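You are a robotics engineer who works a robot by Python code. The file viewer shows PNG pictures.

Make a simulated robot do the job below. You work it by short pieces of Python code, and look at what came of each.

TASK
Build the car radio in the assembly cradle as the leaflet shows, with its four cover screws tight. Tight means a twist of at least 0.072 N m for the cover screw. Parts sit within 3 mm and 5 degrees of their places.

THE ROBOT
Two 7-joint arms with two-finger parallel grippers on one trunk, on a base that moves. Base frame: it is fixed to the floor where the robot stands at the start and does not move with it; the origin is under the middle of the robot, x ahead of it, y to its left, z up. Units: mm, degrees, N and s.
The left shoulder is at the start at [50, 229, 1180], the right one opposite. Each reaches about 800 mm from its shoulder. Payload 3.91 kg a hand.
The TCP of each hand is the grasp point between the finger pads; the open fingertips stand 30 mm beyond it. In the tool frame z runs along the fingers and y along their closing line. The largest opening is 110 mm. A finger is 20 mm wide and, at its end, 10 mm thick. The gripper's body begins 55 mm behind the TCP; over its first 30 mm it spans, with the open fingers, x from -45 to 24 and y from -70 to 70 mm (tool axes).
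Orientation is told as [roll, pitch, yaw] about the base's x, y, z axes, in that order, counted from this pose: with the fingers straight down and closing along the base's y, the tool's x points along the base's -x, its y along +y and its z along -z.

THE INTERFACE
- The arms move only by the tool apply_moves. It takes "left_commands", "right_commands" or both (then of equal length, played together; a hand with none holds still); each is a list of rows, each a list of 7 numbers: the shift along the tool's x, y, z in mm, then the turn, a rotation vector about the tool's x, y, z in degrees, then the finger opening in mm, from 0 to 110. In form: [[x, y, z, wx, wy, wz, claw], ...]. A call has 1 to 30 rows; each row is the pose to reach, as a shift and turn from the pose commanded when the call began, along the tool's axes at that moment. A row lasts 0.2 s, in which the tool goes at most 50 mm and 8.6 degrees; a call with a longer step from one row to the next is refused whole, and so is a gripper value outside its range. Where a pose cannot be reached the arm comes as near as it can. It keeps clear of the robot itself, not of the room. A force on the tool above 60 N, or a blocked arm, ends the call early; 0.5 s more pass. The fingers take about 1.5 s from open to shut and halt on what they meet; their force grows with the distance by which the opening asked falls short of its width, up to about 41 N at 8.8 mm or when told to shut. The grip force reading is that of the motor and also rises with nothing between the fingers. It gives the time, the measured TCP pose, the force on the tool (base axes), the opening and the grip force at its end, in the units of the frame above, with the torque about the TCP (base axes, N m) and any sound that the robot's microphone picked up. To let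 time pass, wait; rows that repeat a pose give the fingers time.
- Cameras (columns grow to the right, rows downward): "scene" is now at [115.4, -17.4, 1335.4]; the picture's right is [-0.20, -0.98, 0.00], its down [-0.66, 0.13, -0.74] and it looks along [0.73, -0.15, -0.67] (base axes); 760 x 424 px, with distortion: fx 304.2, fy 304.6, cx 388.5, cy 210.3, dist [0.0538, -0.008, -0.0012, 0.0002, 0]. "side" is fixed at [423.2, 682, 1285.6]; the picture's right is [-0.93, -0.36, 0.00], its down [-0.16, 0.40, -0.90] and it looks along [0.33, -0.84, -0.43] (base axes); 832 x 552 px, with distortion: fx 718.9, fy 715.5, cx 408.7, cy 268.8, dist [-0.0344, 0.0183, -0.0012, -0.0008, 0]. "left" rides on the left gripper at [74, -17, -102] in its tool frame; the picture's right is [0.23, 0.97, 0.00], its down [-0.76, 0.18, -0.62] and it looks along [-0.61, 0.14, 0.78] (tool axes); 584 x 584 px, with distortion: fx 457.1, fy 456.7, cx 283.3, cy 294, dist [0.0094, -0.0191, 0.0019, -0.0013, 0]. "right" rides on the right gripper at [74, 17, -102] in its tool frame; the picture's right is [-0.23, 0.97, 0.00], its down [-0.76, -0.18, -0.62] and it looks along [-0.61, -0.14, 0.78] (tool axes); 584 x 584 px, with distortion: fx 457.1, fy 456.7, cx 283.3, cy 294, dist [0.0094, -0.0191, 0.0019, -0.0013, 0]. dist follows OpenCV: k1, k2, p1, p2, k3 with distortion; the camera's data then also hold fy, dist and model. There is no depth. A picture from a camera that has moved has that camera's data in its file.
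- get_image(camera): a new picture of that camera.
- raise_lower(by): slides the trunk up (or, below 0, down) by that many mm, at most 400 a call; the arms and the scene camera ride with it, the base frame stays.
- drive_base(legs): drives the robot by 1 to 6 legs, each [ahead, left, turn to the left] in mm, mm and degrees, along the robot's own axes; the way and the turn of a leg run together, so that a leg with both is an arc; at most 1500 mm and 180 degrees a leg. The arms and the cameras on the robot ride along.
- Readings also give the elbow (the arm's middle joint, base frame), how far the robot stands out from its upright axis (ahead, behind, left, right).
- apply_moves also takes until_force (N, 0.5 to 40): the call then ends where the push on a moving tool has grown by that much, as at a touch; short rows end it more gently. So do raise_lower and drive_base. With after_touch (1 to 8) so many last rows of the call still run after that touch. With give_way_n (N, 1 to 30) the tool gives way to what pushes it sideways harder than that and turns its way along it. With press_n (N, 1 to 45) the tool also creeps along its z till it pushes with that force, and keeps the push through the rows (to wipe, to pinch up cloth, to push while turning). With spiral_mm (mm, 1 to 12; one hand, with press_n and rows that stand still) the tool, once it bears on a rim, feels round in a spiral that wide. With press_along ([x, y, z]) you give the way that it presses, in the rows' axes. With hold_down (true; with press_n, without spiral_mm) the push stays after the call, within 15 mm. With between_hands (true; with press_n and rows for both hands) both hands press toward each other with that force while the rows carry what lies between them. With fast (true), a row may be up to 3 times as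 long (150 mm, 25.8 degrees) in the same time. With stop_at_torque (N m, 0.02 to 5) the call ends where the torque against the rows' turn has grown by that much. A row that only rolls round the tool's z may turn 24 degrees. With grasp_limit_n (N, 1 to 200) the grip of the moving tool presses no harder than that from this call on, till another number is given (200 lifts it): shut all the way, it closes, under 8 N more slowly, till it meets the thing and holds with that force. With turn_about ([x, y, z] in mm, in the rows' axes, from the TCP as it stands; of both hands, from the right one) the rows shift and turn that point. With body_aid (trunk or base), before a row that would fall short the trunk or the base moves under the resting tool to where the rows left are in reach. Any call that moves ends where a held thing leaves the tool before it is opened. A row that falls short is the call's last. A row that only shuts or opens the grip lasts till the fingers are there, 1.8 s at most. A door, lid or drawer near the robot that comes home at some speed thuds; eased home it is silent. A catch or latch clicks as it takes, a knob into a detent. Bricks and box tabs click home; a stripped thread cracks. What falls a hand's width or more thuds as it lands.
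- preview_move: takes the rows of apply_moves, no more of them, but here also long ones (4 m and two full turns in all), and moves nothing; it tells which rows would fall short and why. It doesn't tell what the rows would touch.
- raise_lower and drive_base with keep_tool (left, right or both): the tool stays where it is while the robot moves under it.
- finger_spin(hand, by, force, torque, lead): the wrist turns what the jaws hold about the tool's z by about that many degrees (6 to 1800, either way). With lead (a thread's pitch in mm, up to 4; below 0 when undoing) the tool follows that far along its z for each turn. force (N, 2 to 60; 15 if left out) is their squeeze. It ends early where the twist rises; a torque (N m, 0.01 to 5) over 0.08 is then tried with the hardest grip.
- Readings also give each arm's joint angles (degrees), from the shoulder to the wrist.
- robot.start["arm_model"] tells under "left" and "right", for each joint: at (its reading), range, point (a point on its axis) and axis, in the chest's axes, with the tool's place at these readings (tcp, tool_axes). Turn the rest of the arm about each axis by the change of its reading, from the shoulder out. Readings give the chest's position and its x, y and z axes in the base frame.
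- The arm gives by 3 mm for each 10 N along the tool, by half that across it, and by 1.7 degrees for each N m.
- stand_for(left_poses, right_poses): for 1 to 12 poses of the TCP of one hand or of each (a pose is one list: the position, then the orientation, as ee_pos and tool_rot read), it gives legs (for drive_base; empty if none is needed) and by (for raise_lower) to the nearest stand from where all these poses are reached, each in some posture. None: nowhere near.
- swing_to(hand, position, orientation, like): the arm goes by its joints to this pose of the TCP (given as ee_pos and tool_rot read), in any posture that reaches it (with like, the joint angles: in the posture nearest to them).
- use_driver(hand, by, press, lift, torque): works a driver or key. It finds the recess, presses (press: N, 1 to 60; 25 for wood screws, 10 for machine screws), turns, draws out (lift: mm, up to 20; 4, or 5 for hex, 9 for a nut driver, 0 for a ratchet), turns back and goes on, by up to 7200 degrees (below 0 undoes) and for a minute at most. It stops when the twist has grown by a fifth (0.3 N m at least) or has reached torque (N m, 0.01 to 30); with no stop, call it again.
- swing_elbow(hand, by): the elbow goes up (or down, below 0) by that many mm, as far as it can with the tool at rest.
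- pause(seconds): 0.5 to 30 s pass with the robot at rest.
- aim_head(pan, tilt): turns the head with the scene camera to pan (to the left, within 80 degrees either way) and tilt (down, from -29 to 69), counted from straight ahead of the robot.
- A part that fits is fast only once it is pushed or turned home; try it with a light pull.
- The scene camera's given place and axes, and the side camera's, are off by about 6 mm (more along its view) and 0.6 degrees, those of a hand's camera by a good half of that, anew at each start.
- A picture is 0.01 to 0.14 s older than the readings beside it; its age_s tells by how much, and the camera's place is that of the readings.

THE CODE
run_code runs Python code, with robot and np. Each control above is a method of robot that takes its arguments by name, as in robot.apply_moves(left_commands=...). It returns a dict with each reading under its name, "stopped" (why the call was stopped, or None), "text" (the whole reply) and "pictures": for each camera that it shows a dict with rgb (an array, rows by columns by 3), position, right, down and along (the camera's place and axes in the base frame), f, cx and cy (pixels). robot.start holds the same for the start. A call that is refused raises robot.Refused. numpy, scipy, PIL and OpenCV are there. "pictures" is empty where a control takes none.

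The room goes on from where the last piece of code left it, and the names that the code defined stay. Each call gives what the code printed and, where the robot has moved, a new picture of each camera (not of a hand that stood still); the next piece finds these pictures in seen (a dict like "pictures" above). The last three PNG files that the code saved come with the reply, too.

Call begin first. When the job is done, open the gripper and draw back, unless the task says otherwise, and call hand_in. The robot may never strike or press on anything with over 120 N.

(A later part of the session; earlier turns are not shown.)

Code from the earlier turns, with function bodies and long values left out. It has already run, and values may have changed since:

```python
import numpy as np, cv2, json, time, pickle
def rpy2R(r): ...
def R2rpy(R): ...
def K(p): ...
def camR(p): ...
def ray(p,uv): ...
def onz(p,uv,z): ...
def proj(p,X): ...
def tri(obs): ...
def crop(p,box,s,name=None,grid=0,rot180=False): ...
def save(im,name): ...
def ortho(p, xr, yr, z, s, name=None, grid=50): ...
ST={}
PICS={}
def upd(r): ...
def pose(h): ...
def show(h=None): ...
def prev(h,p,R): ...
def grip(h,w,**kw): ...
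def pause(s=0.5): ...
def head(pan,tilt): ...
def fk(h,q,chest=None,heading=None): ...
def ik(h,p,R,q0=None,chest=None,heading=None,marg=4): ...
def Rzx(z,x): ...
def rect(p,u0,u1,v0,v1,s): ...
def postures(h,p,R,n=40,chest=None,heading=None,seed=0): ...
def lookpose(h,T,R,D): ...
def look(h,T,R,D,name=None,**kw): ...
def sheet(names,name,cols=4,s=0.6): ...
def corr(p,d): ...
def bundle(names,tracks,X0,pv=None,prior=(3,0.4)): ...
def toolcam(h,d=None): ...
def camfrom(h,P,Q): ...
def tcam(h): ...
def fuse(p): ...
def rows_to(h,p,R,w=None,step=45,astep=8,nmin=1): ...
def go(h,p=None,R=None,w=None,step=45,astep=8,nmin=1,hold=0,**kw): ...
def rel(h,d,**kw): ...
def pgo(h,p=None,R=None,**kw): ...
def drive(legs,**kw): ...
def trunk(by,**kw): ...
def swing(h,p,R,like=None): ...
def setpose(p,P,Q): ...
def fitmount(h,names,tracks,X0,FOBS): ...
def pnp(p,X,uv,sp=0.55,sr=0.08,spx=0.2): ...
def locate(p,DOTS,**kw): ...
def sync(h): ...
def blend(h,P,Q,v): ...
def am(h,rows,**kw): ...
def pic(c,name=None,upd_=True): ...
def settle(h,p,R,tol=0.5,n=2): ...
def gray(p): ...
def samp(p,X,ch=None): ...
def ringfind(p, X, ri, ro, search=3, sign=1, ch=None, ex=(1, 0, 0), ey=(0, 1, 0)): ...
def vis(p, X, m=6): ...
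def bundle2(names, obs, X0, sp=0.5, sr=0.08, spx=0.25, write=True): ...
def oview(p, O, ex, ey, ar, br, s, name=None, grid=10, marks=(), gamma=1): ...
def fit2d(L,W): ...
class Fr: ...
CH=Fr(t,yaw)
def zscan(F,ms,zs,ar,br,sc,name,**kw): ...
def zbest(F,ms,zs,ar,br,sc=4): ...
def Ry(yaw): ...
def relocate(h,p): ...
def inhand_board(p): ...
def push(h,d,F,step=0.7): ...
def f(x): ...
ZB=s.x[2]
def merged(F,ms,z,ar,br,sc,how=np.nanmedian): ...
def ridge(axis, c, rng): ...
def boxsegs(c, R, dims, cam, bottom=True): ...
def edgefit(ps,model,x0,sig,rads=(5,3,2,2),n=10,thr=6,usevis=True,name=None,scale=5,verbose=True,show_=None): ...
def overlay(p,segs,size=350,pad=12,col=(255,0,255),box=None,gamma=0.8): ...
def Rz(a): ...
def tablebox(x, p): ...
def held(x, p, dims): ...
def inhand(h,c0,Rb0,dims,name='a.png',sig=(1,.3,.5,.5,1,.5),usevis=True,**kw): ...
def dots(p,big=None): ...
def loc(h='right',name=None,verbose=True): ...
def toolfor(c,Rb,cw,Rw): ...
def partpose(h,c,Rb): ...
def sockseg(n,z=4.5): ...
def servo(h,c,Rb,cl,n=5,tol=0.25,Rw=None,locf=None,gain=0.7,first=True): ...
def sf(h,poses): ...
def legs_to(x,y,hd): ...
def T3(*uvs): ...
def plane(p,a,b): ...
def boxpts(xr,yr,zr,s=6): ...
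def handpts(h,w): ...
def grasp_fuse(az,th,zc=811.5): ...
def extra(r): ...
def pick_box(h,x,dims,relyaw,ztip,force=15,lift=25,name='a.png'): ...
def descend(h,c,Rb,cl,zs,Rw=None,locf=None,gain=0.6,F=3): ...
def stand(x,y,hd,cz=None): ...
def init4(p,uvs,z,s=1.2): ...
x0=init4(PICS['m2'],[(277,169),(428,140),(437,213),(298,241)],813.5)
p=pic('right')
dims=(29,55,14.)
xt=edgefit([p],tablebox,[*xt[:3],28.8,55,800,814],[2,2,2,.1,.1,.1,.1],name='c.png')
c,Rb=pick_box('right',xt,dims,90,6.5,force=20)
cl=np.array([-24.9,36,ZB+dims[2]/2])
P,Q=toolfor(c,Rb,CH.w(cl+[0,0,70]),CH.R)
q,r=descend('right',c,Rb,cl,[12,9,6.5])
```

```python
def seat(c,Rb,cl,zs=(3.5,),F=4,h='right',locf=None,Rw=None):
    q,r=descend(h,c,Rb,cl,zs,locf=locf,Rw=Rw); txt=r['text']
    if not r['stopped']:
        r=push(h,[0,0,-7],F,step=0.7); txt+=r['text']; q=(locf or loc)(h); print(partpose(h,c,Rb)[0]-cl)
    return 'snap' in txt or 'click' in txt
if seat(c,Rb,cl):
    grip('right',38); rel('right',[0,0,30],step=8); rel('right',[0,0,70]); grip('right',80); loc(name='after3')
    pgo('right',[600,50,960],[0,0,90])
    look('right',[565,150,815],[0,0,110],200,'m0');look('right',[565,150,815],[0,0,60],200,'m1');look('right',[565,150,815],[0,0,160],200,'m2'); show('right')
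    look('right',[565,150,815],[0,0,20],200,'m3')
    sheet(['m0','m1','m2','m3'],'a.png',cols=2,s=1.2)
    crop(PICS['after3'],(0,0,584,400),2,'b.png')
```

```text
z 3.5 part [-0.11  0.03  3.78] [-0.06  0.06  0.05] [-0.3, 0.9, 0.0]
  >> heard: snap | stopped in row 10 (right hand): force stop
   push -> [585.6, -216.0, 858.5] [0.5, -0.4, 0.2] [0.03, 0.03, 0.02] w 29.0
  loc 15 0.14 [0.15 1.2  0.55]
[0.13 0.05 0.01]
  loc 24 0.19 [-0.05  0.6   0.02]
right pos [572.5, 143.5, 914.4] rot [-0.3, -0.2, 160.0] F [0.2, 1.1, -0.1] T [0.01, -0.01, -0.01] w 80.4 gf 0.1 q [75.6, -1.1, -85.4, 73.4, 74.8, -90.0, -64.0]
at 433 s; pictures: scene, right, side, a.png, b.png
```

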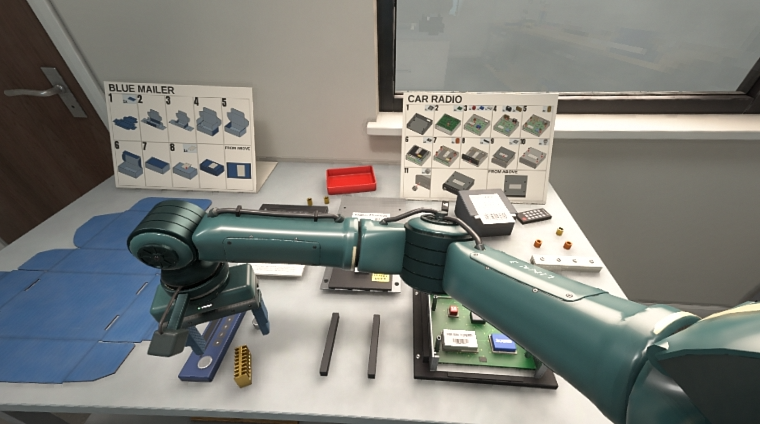

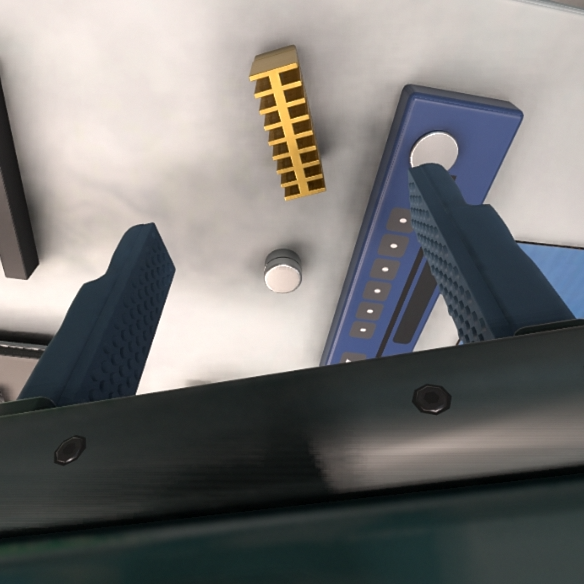

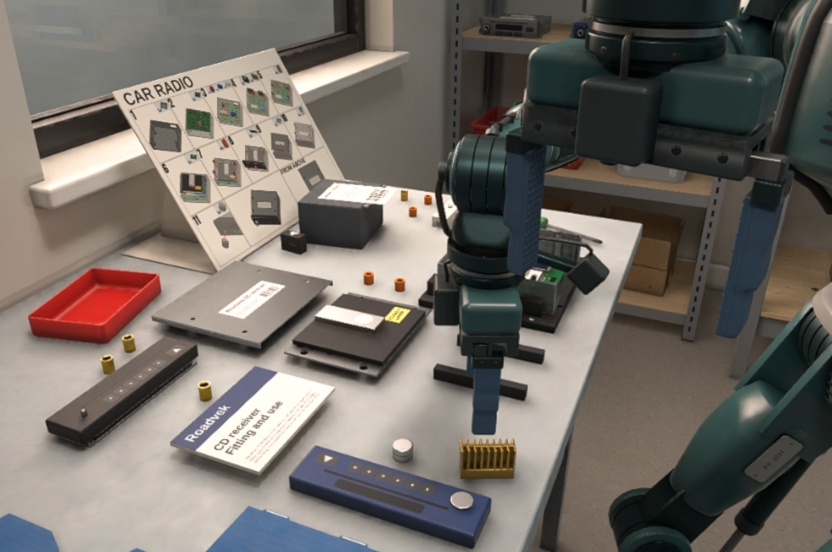

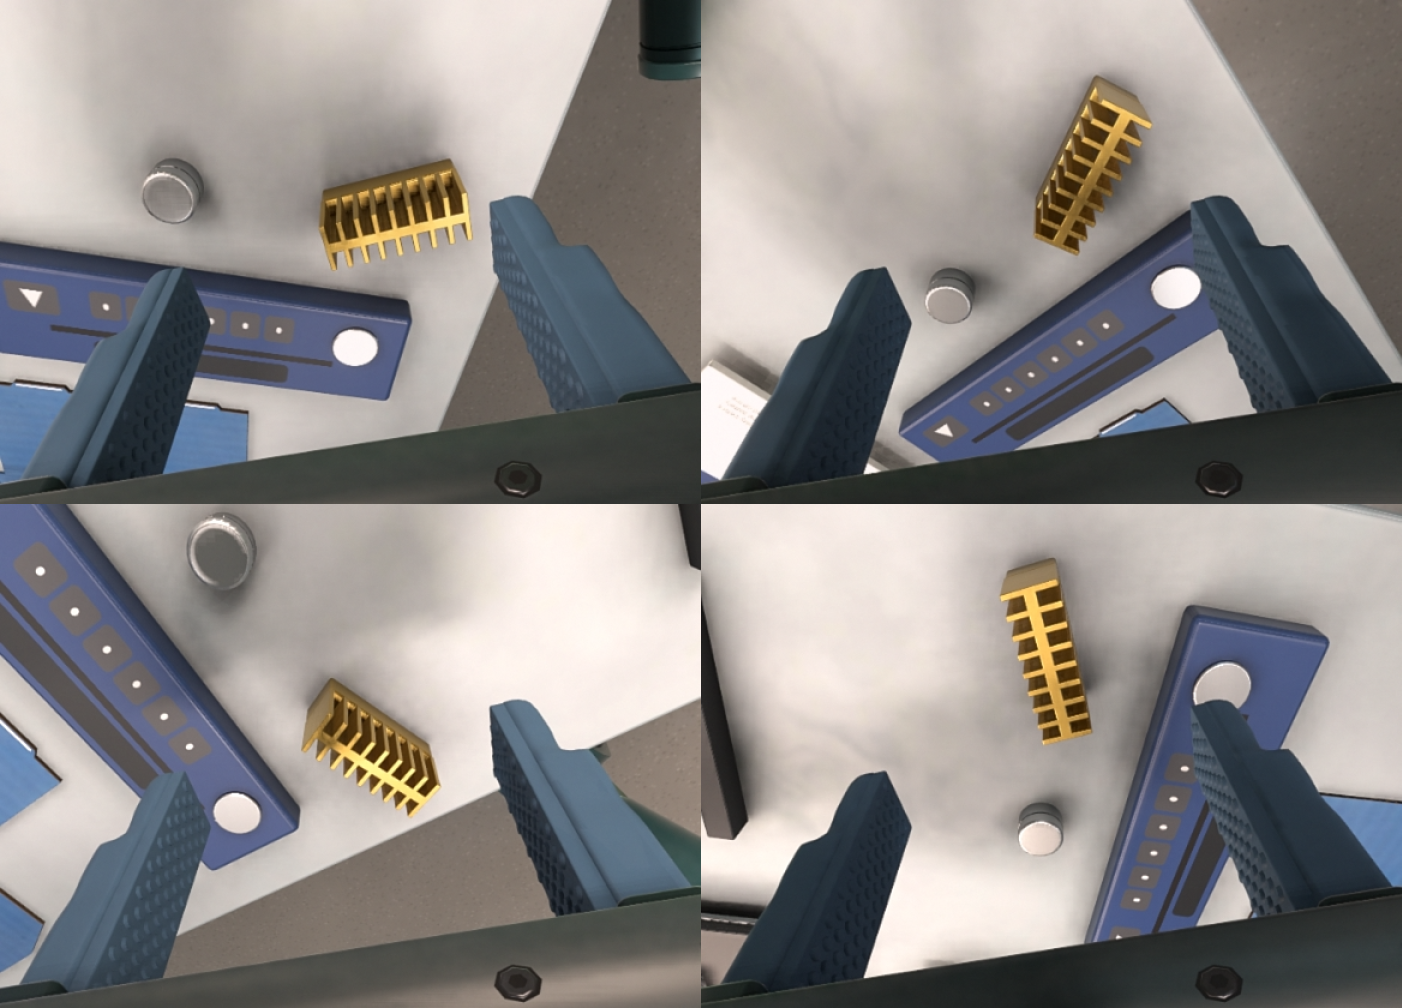

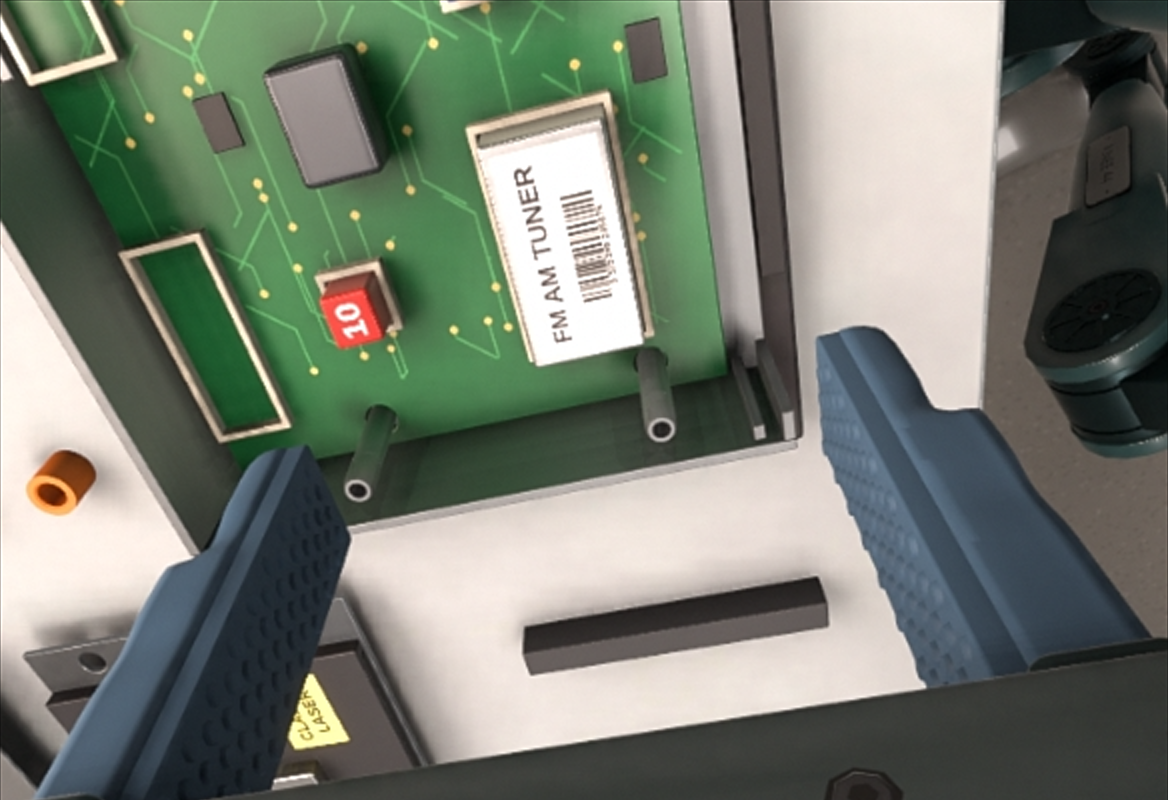

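```python
X,e=tri([(PICS['m3'],(342/1.2,240/1.2)),(PICS['m0'],(323/1.2,228/1.2))]);print(X,e)
x0=init4(PICS['m0'],[(323,228),(465,193),(472,238),(334,269)],X[2])
xh=edgefit([PICS[m] for m in('m0','m1','m2','m3')],tablebox,x0,[3,3,3,1,1,.3,2],name='a.png',rads=(4,3,2,2))
print(tri([(PICS['m3'],(339/1.2,332/1.2)),(PICS['m0'],(169/1.2,196/1.2)),(PICS['m1'],(247/1.2,302/1.2))]))
```

```text
[570.21 150.99 836.65] [0.1, 0.1]
[544.12 149.46 836.65] 111.82895782853443 16.998164535361866 50.033150217846035
fit [543.79 149.73 111.83  18.07  50.33 799.54 833.4 ] n 290 med px 0.32
(array([629.34, 156.62, 812.36]), [0.5, 0.9, 0.8])
at 433 s; pictures: a.png
```

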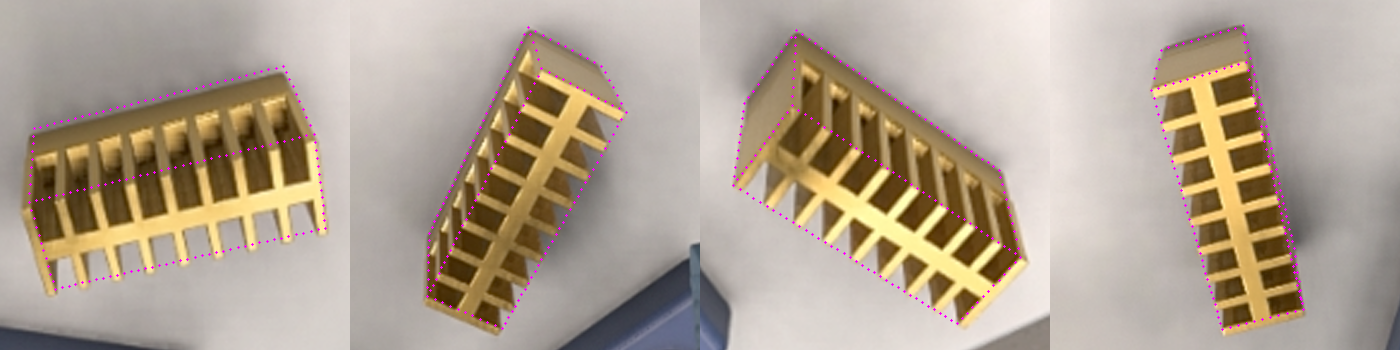

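```python
grip('right',63)
pgo('right',[xh[0],xh[1],910],Ry(xh[2]),step=30); pgo('right',[xh[0],xh[1],875],Ry(xh[2]),step=15,hold=2); p=pic('right')
dims=(17.3,50.8,34.)
xh=edgefit([p],tablebox,[*xh[:3],17.3,50.8,800,834],[2,2,2,.3,.3,.1,.5],name='c.png')
c,Rb=pick_box('right',xh,dims,0,21.5,force=20)
rel('right',[0,0,70]); pgo('right',[620,-50,950],Ry(50))
cl=np.array([76.05,41.97,ZB+dims[2]/2])
P,Q=toolfor(c,Rb,CH.w(cl+[0,0,60]),CH.R); pgo('right',P,Q,hold=1); loc()
q=servo('right',c,Rb,cl+[0,0,44],n=2)
save(overlay(q,sockseg('heat'),size=700,pad=30),'b.png')
```

```text
fit [542.79 149.9  111.62  17.85  50.64 799.99 834.43] n 59 med px 0.2
at [0.54 0.12 0.29]
right pos [543.3, 150.4, 852.3] rot [-0.2, -0.1, 111.7] F [-0.5, 0.1, -0.9] T [-0.01, 0.02, 0.05] w 51.3 gf 19.4 q [67.1, -4.0, -86.4, 72.0, 66.5, -87.7, -13.9]
fit [ 0.64  0.47 34.78  0.    0.01  0.07] n 33 med px 0.34
[-0.06  0.   34.78] [ 0.64  0.47 34.78]
  loc 24 0.19 [-0.98  0.71  0.44]
  part [ 0.05  0.77 -0.11] [ 0.08 -0.02 -0.09]
  part [0.17 0.6  0.14] [ 0.09 -0.01 -0.11]
at 451 s; pictures: scene, right, side, c.png, a.png, b.png
```

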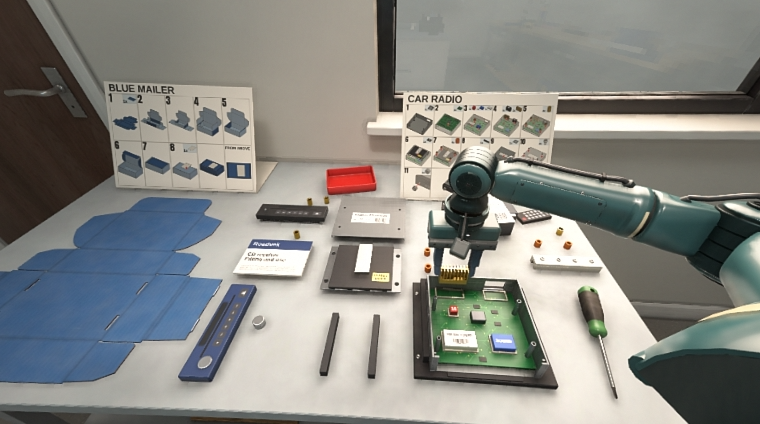

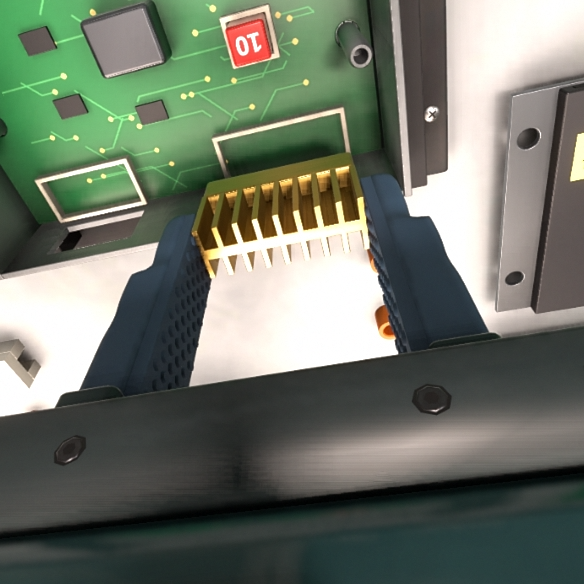

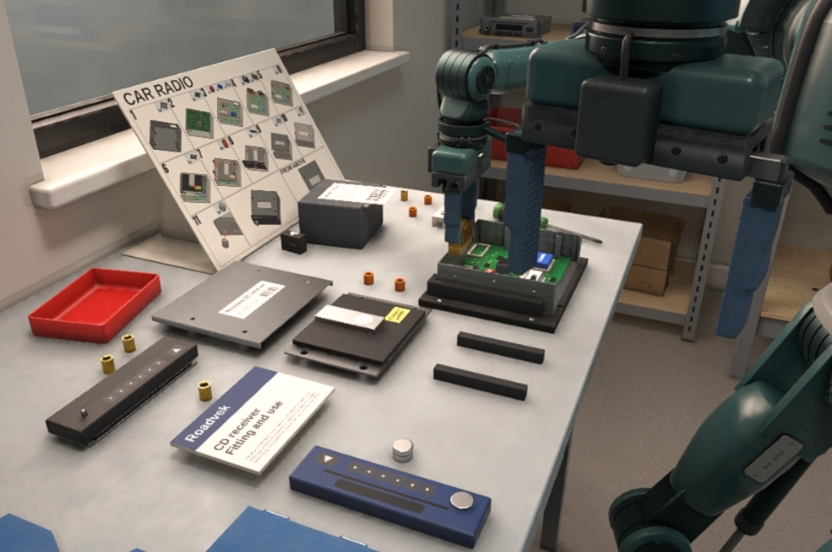

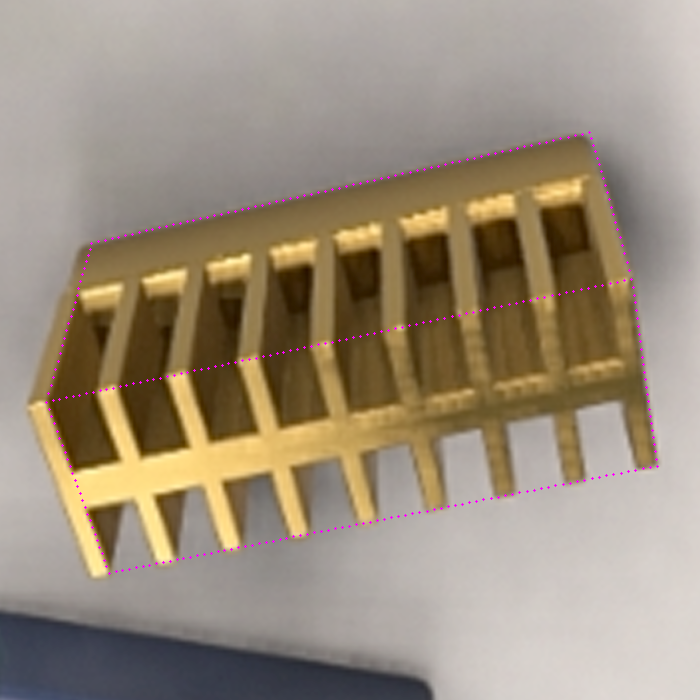

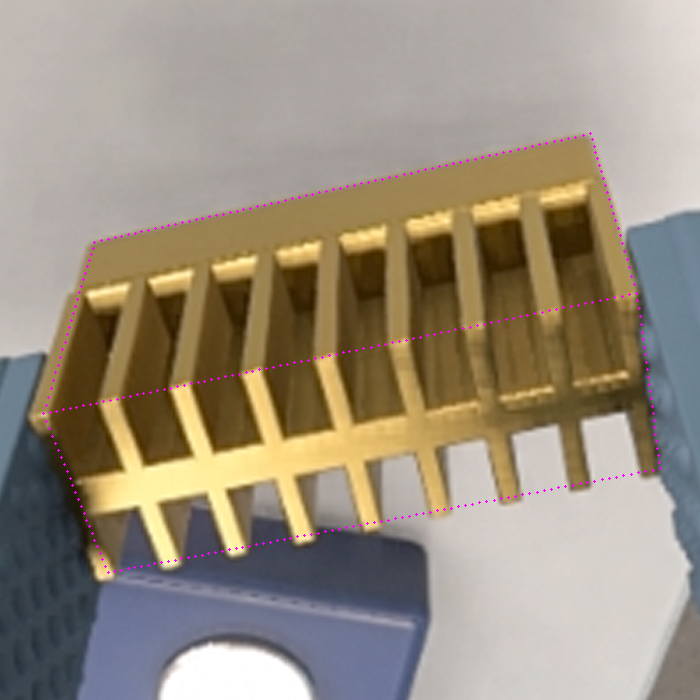

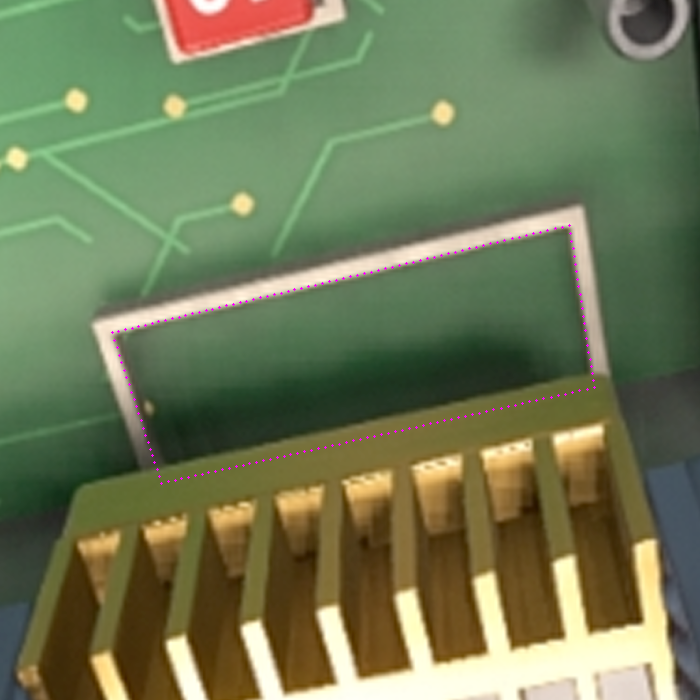

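```python
c[1]=0.0
q,r=descend('right',c,Rb,cl,[34,24,15,10,6.5])
save(overlay(q,sockseg('heat'),size=700,pad=30),'b.png')
ok=(not r['stopped']) and seat(c,Rb,cl); print(ok)
```

```text
z 34 part [ 0.65 -0.15 35.15] [ 0.06 -0.04 -0.11] [0.3, -0.2, -1.0]
  z 24 part [-0.39 -0.08 23.17] [ 0.08 -0.04 -0.12] [-0.3, -0.4, -0.6]
  z 15 part [-0.53  0.07 15.52] [ 0.08 -0.03 -0.1 ] [0.0, 0.1, -2.0]
  z 10 part [0.07 0.01 9.77] [ 0.08 -0.04 -0.08] [-0.2, 0.4, -0.5]
  z 6.5 part [ 0.07 -0.17  6.96] [ 0.08 -0.05 -0.11] [-0.1, -0.2, 0.0]
  z 3.5 part [ 0.22 -0.15  3.11] [ 0.08 -0.03 -0.11] [0.2, 0.9, -0.1]
  >> heard: snap | stopped in row 8 (right hand): force stop
   push -> [687.7, -214.5, 872.9] [0.0, -0.3, -1.0] [-0.1, 0.01, 0.01] w 51.3
  loc 21 0.24 [-0.72  1.65  0.2 ]
[0.16 0.   0.07]
True
at 461 s; pictures: scene, right, side, b.png
```

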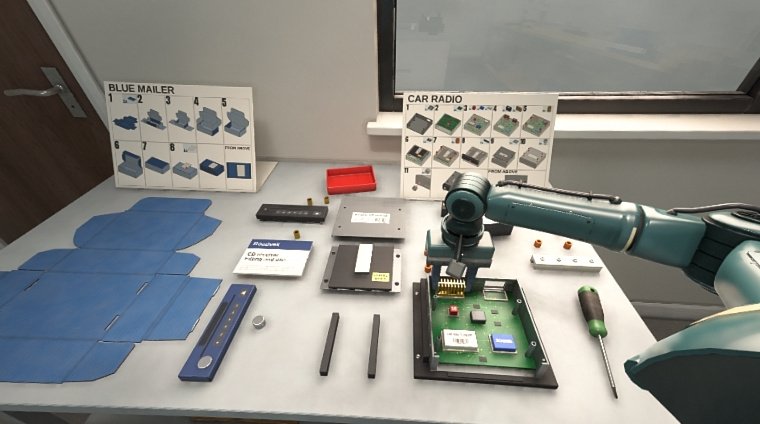

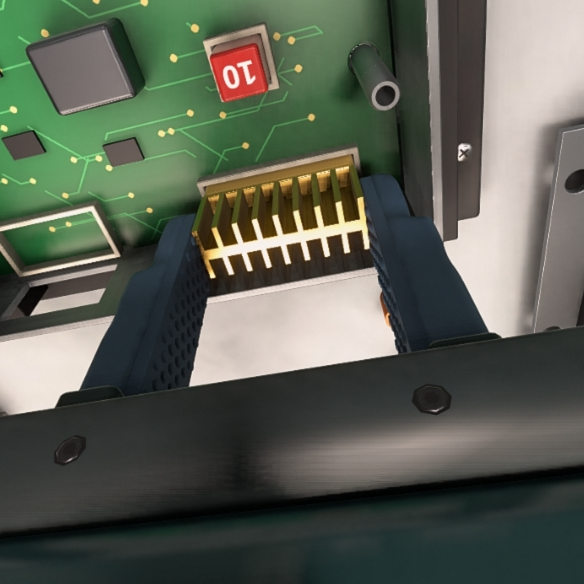

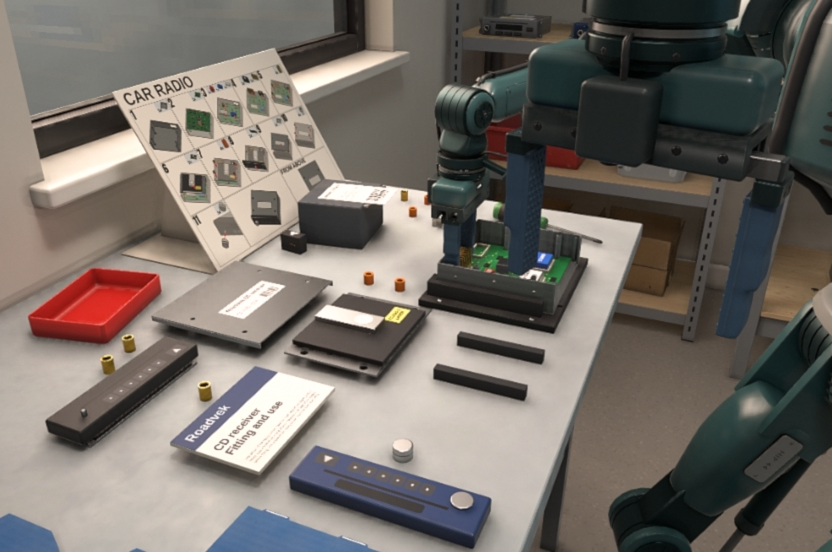

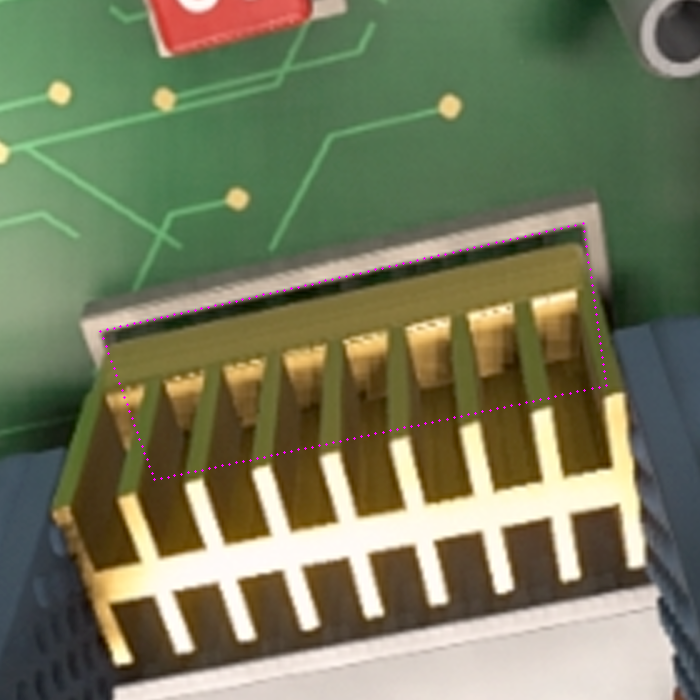

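```python
grip('right',56.5); rel('right',[0,0,25],step=4,until_force=4); rel('right',[0,0,90]); grip('right',70)
pgo('right',[700,-330,1060],[0,0,60])
stand(210,-150,60,1090); head(-60,38)
look('right',[965,-238,826],[0,0,77],200,'m0');show('right')
look('right',[965,-238,826],[0,5,125],200,'m1');show('right')
look('right',[965,-238,826],[0,0,20],200,'m2');show('right')
sheet(['m0','m1','m2','plugm3'],'a.png',cols=2,s=1.2)
```

```text
base [210.6, -144.8, 60.2] chest [209.7, -150.2, 1090.5]
right pos [963.0, -248.1, 924.4] rot [0.2, -0.2, 77.3] F [-0.7, -0.1, 0.6] T [0.0, -0.03, 0.0] w 70.2 gf 0.0 q [56.4, 97.7, -58.5, 67.6, 94.9, -89.9, -46.0]
right pos [963.4, -241.3, 924.4] rot [-0.1, 5.3, 124.7] F [-0.5, 0.6, 0.3] T [0.03, 0.0, -0.01] w 70.2 gf 0.0 q [54.9, 97.0, -56.3, 71.0, 89.0, -90.0, -89.3]
right pos [954.7, -239.1, 923.5] rot [0.1, -0.3, 19.9] F [0.8, -0.3, -0.9] T [-0.01, 0.0, 0.01] w 70.2 gf 0.1 q [53.4, 98.9, -56.1, 70.9, 95.8, -89.2, 13.9]
at 482 s; pictures: scene, right, left, side, a.png
```

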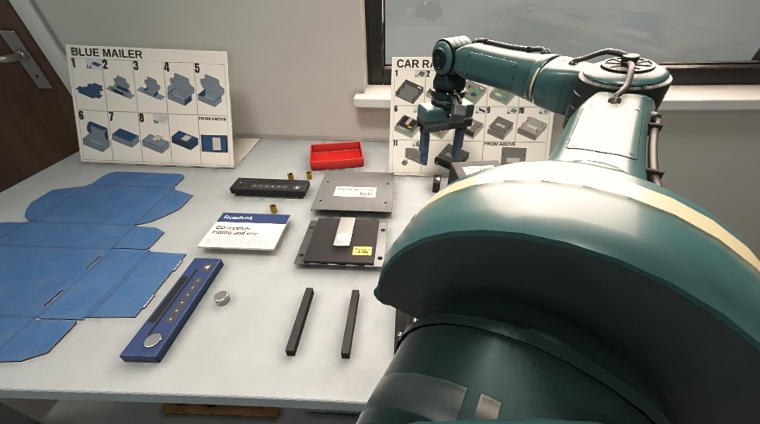

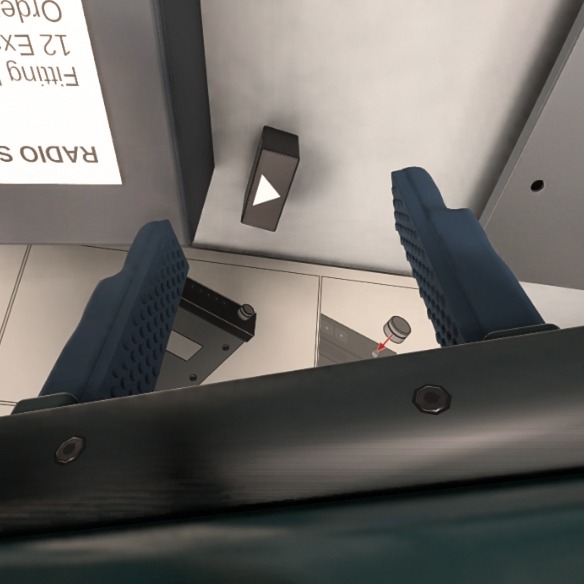

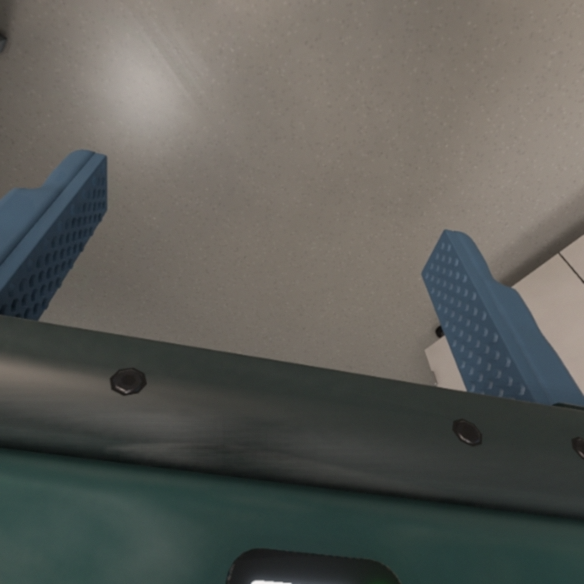

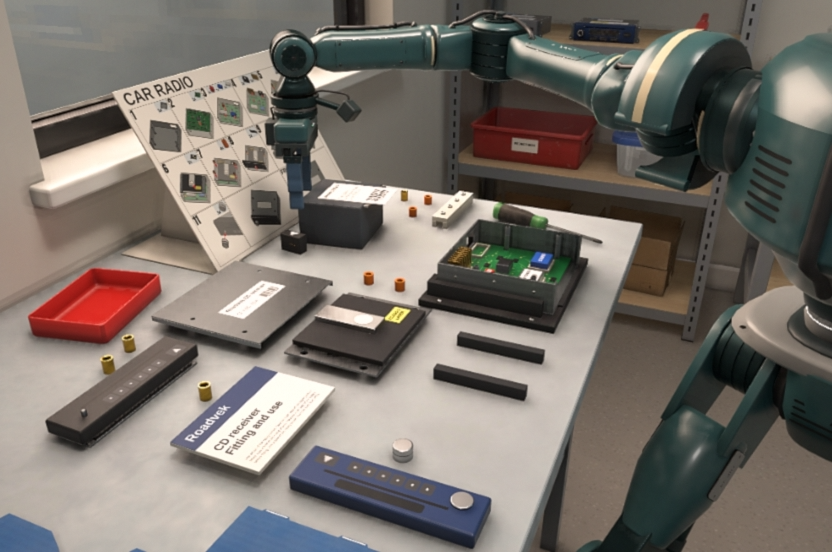

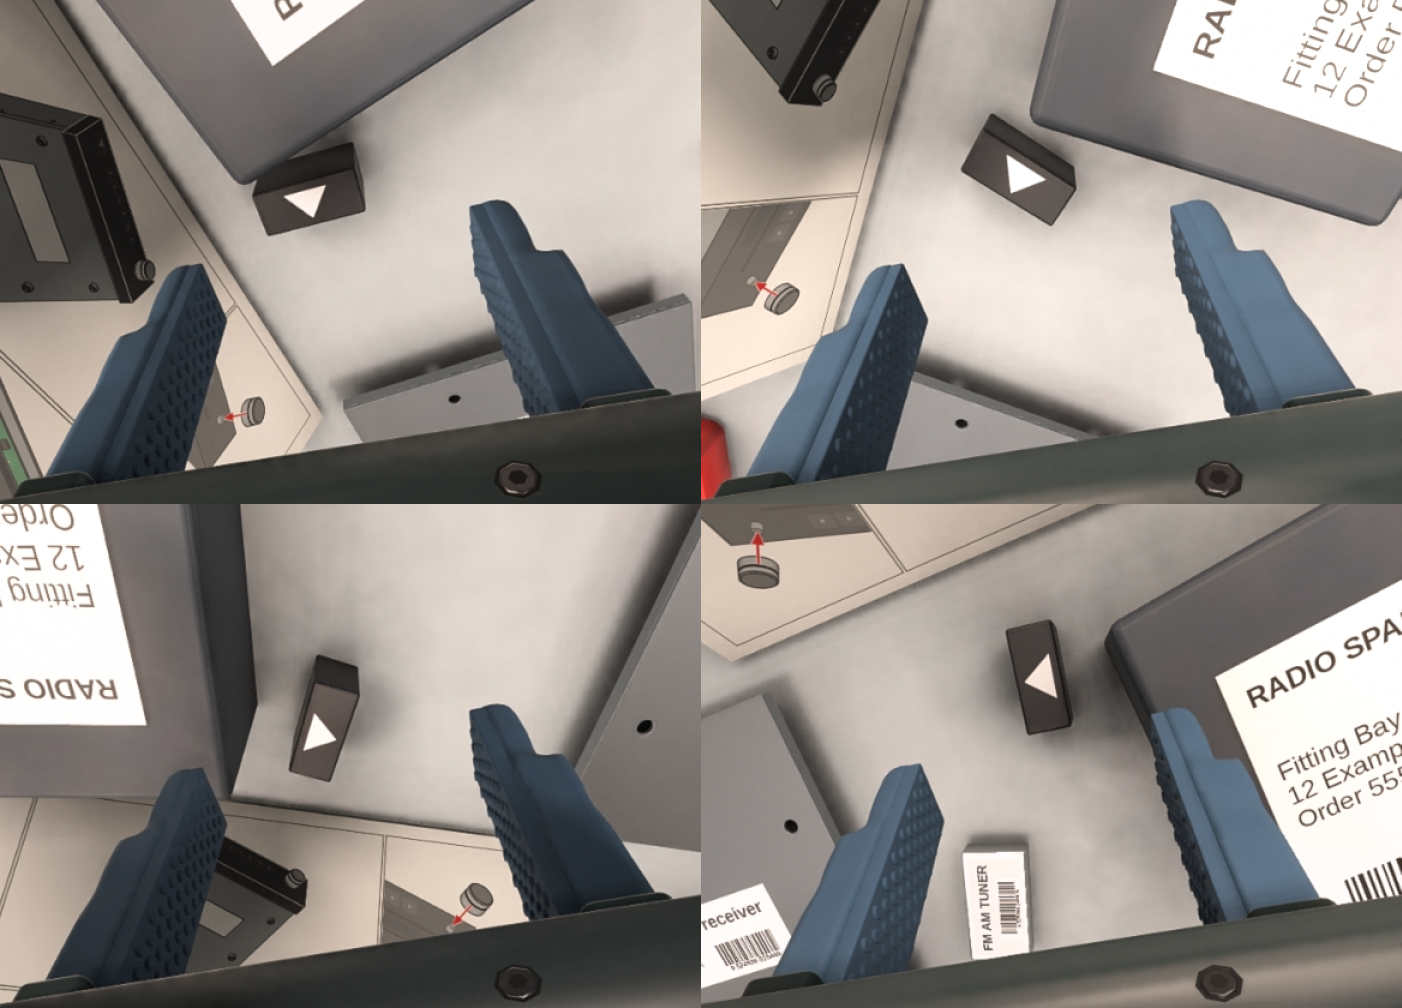

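```python
m0,m1,m2,m3=[PICS[m] for m in('m0','m1','m2','plugm3')]
def TT(*o): return tri([(p,np.array(u)/1.2) for p,u in o])
X,e=TT((m0,(313,218)),(m1,(313,193)),(m2,(336,238)),(m3,(323,187)));print('apex',X,e)
print('parcel corner',TT((m0,(243,183)),(m1,(331,119)),(m2,(220,295)),(m3,(408,127))))
print('parcel bottom corner',onz(m2,np.array((257,201))/1.2,800))
x0=init4(m0,[(258,197),(358,168),(365,209),(268,235)],X[2])
xp=edgefit([m1,m2,m3],tablebox,x0,[3,3,3,1,1,.3,2],name='a.png',rads=(4,3,2,2))
ortho(m1,(880,1040),(-330,-200),870,4,'b.png',grid=10);
```

```text
apex [ 975.51 -238.61  834.55] [2.7, 3.2, 2.6, 5.9]
parcel corner (array([ 979.7 , -273.45,  875.48]), [3.1, 2.4, 4.3, 6.1])
parcel bottom corner [ 980.82 -272.15  800.  ]
[ 973.74 -245.2   834.55] 73.96057497728548 15.470263287615683 37.94734955277325
fit [ 976.19 -243.59   80.09   17.56   39.23  800.4   830.89] n 229 med px 0.47
at 482 s; pictures: a.png, b.png
```

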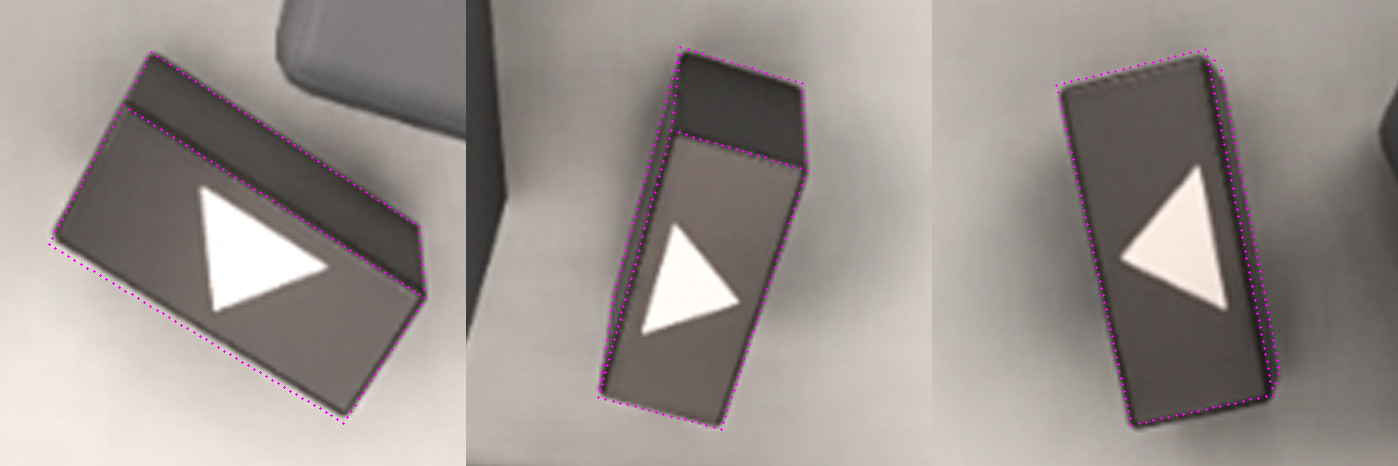

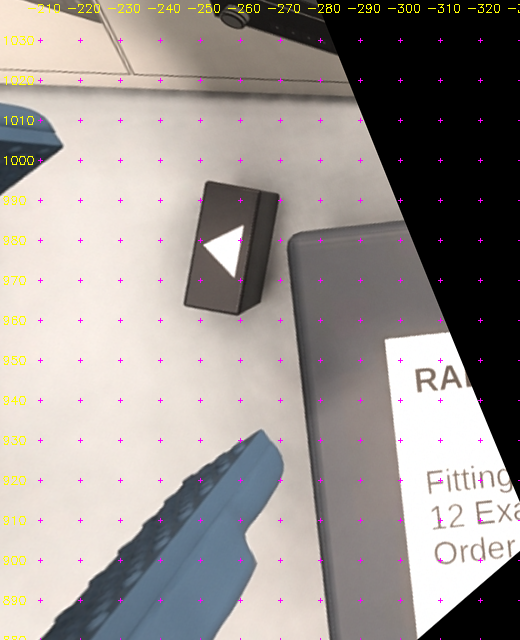

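```python
grip('right',50)
pgo('right',[xp[0],xp[1],915],Ry(xp[2]),step=30,hold=2); pic('right'); go('right',[xp[0],xp[1],875],Ry(xp[2]),step=6,hold=2,until_force=3); p=pic('right')
dims=(17.4,39.2,31.)
xp=edgefit([p],tablebox,[*xp[:3],17.4,39.2,800,831],[2,2,2,.3,.3,.1,.5],name='c.png')
c,Rb=pick_box('right',xp,dims,0,19,force=20)
```

```text
fit [ 976.03 -242.94   79.88   16.95   39.38  800.    831.01] n 53 med px 0.15
at [-0.25 -0.36  0.19]
right pos [975.6, -243.5, 849.0] rot [0.0, 0.0, 79.9] F [-0.6, 1.8, -0.2] T [-0.03, -0.02, 0.03] w 38.9 gf 19.7 q [47.0, 93.1, -60.7, 61.9, 98.4, -78.9, -51.1]
fit [ 0.17  0.3  33.7  -0.   -0.01  0.02] n 37 med px 0.49
[-0.37  0.   33.69] [ 0.17  0.3  33.7 ]
at 494 s; pictures: scene, right, side, c.png, a.png
```

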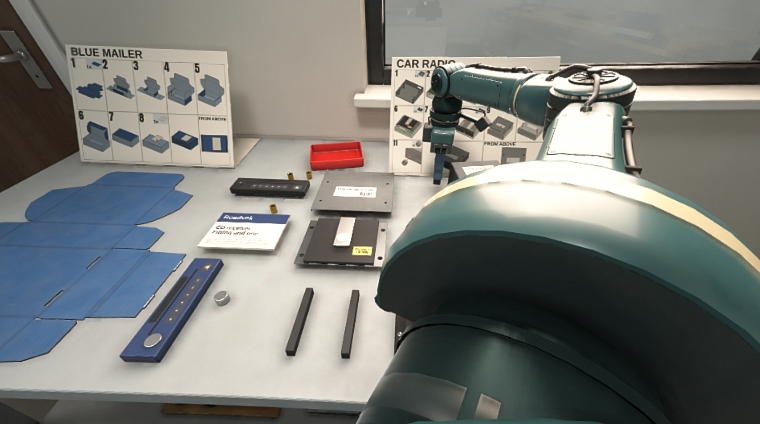

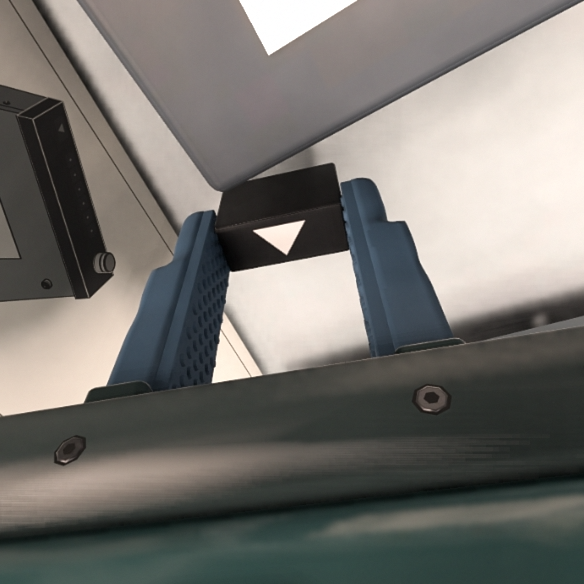

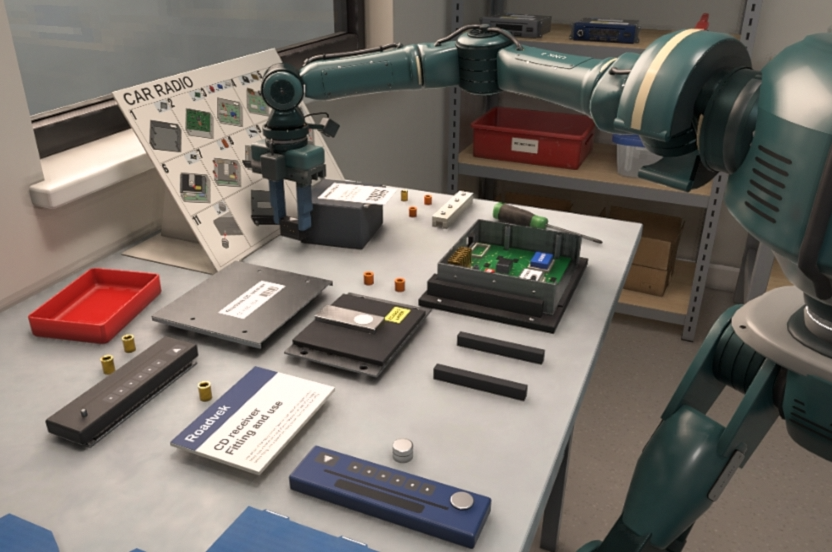

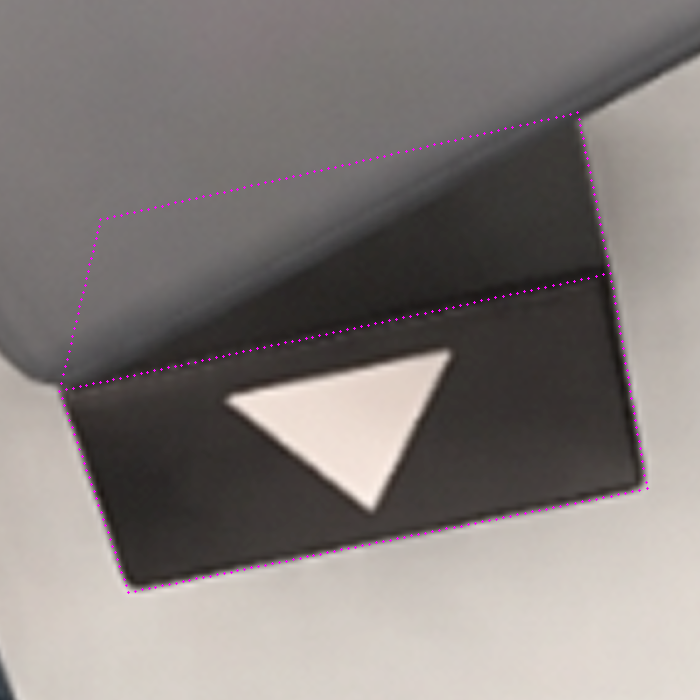

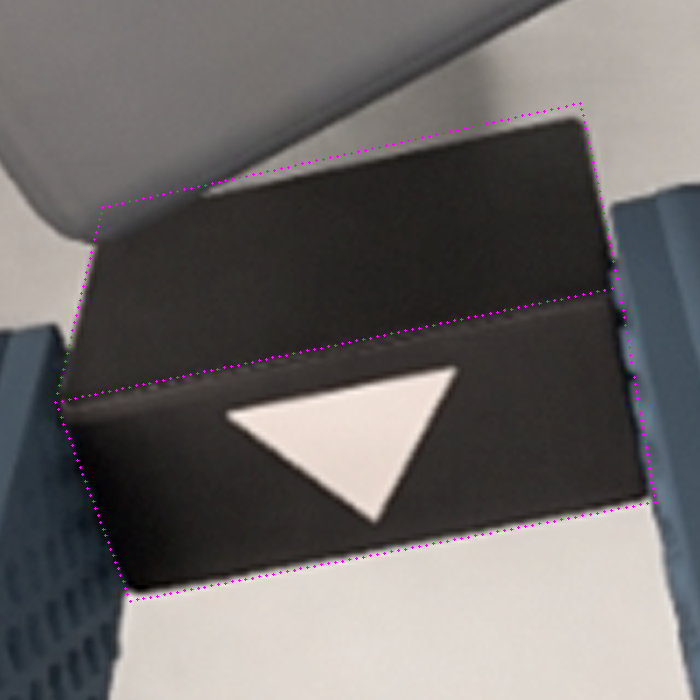

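```python
c=np.array([-0.15,0.1,33.7])
rel('right',[0,0,60],step=20); pgo('right',[820,-130,980],Ry(70),step=30)
stand(185,-115,22,1180); head(-22,38)
cl=np.array([76.05,-48.0,ZB+dims[2]/2])
P,Q=toolfor(c,Rb,CH.w(cl+[0,0,70]),CH.R); pgo('right',P,Q,hold=1); loc()
q=servo('right',c,Rb,cl+[0,0,44],n=1)
q,r=descend('right',c,Rb,cl,[34,24,15,10,6.5])
save(overlay(q,sockseg('plug'),size=700,pad=30),'b.png')
```

```text
base [186.5, -120.8, 21.5] chest [186.3, -121.7, 1180.5]
  loc 18 0.22 [-0.36  0.34  0.26]
  part [ 0.75 -0.24 -0.84] [ 0.07 -0.04  0.03]
  z 34 part [ 0.71 -0.48 31.71] [ 0.07 -0.03  0.05] [-0.2, 0.4, -0.6]
  z 24 part [ 0.   -0.52 24.44] [ 0.11 -0.    0.05] [0.5, -0.1, -0.2]
  z 15 part [-0.45 -0.58 15.15] [ 0.11 -0.    0.02] [-0.3, 0.2, 0.0]
  z 10 part [ 0.25  0.01 10.11] [ 0.12 -0.05  0.02] [0.3, -0.1, 0.0]
  z 6.5 part [0.09 0.21 6.47] [ 0.13 -0.05  0.04] [-0.3, -0.1, 0.0]
at 512 s; pictures: scene, right, left, side, b.png
```

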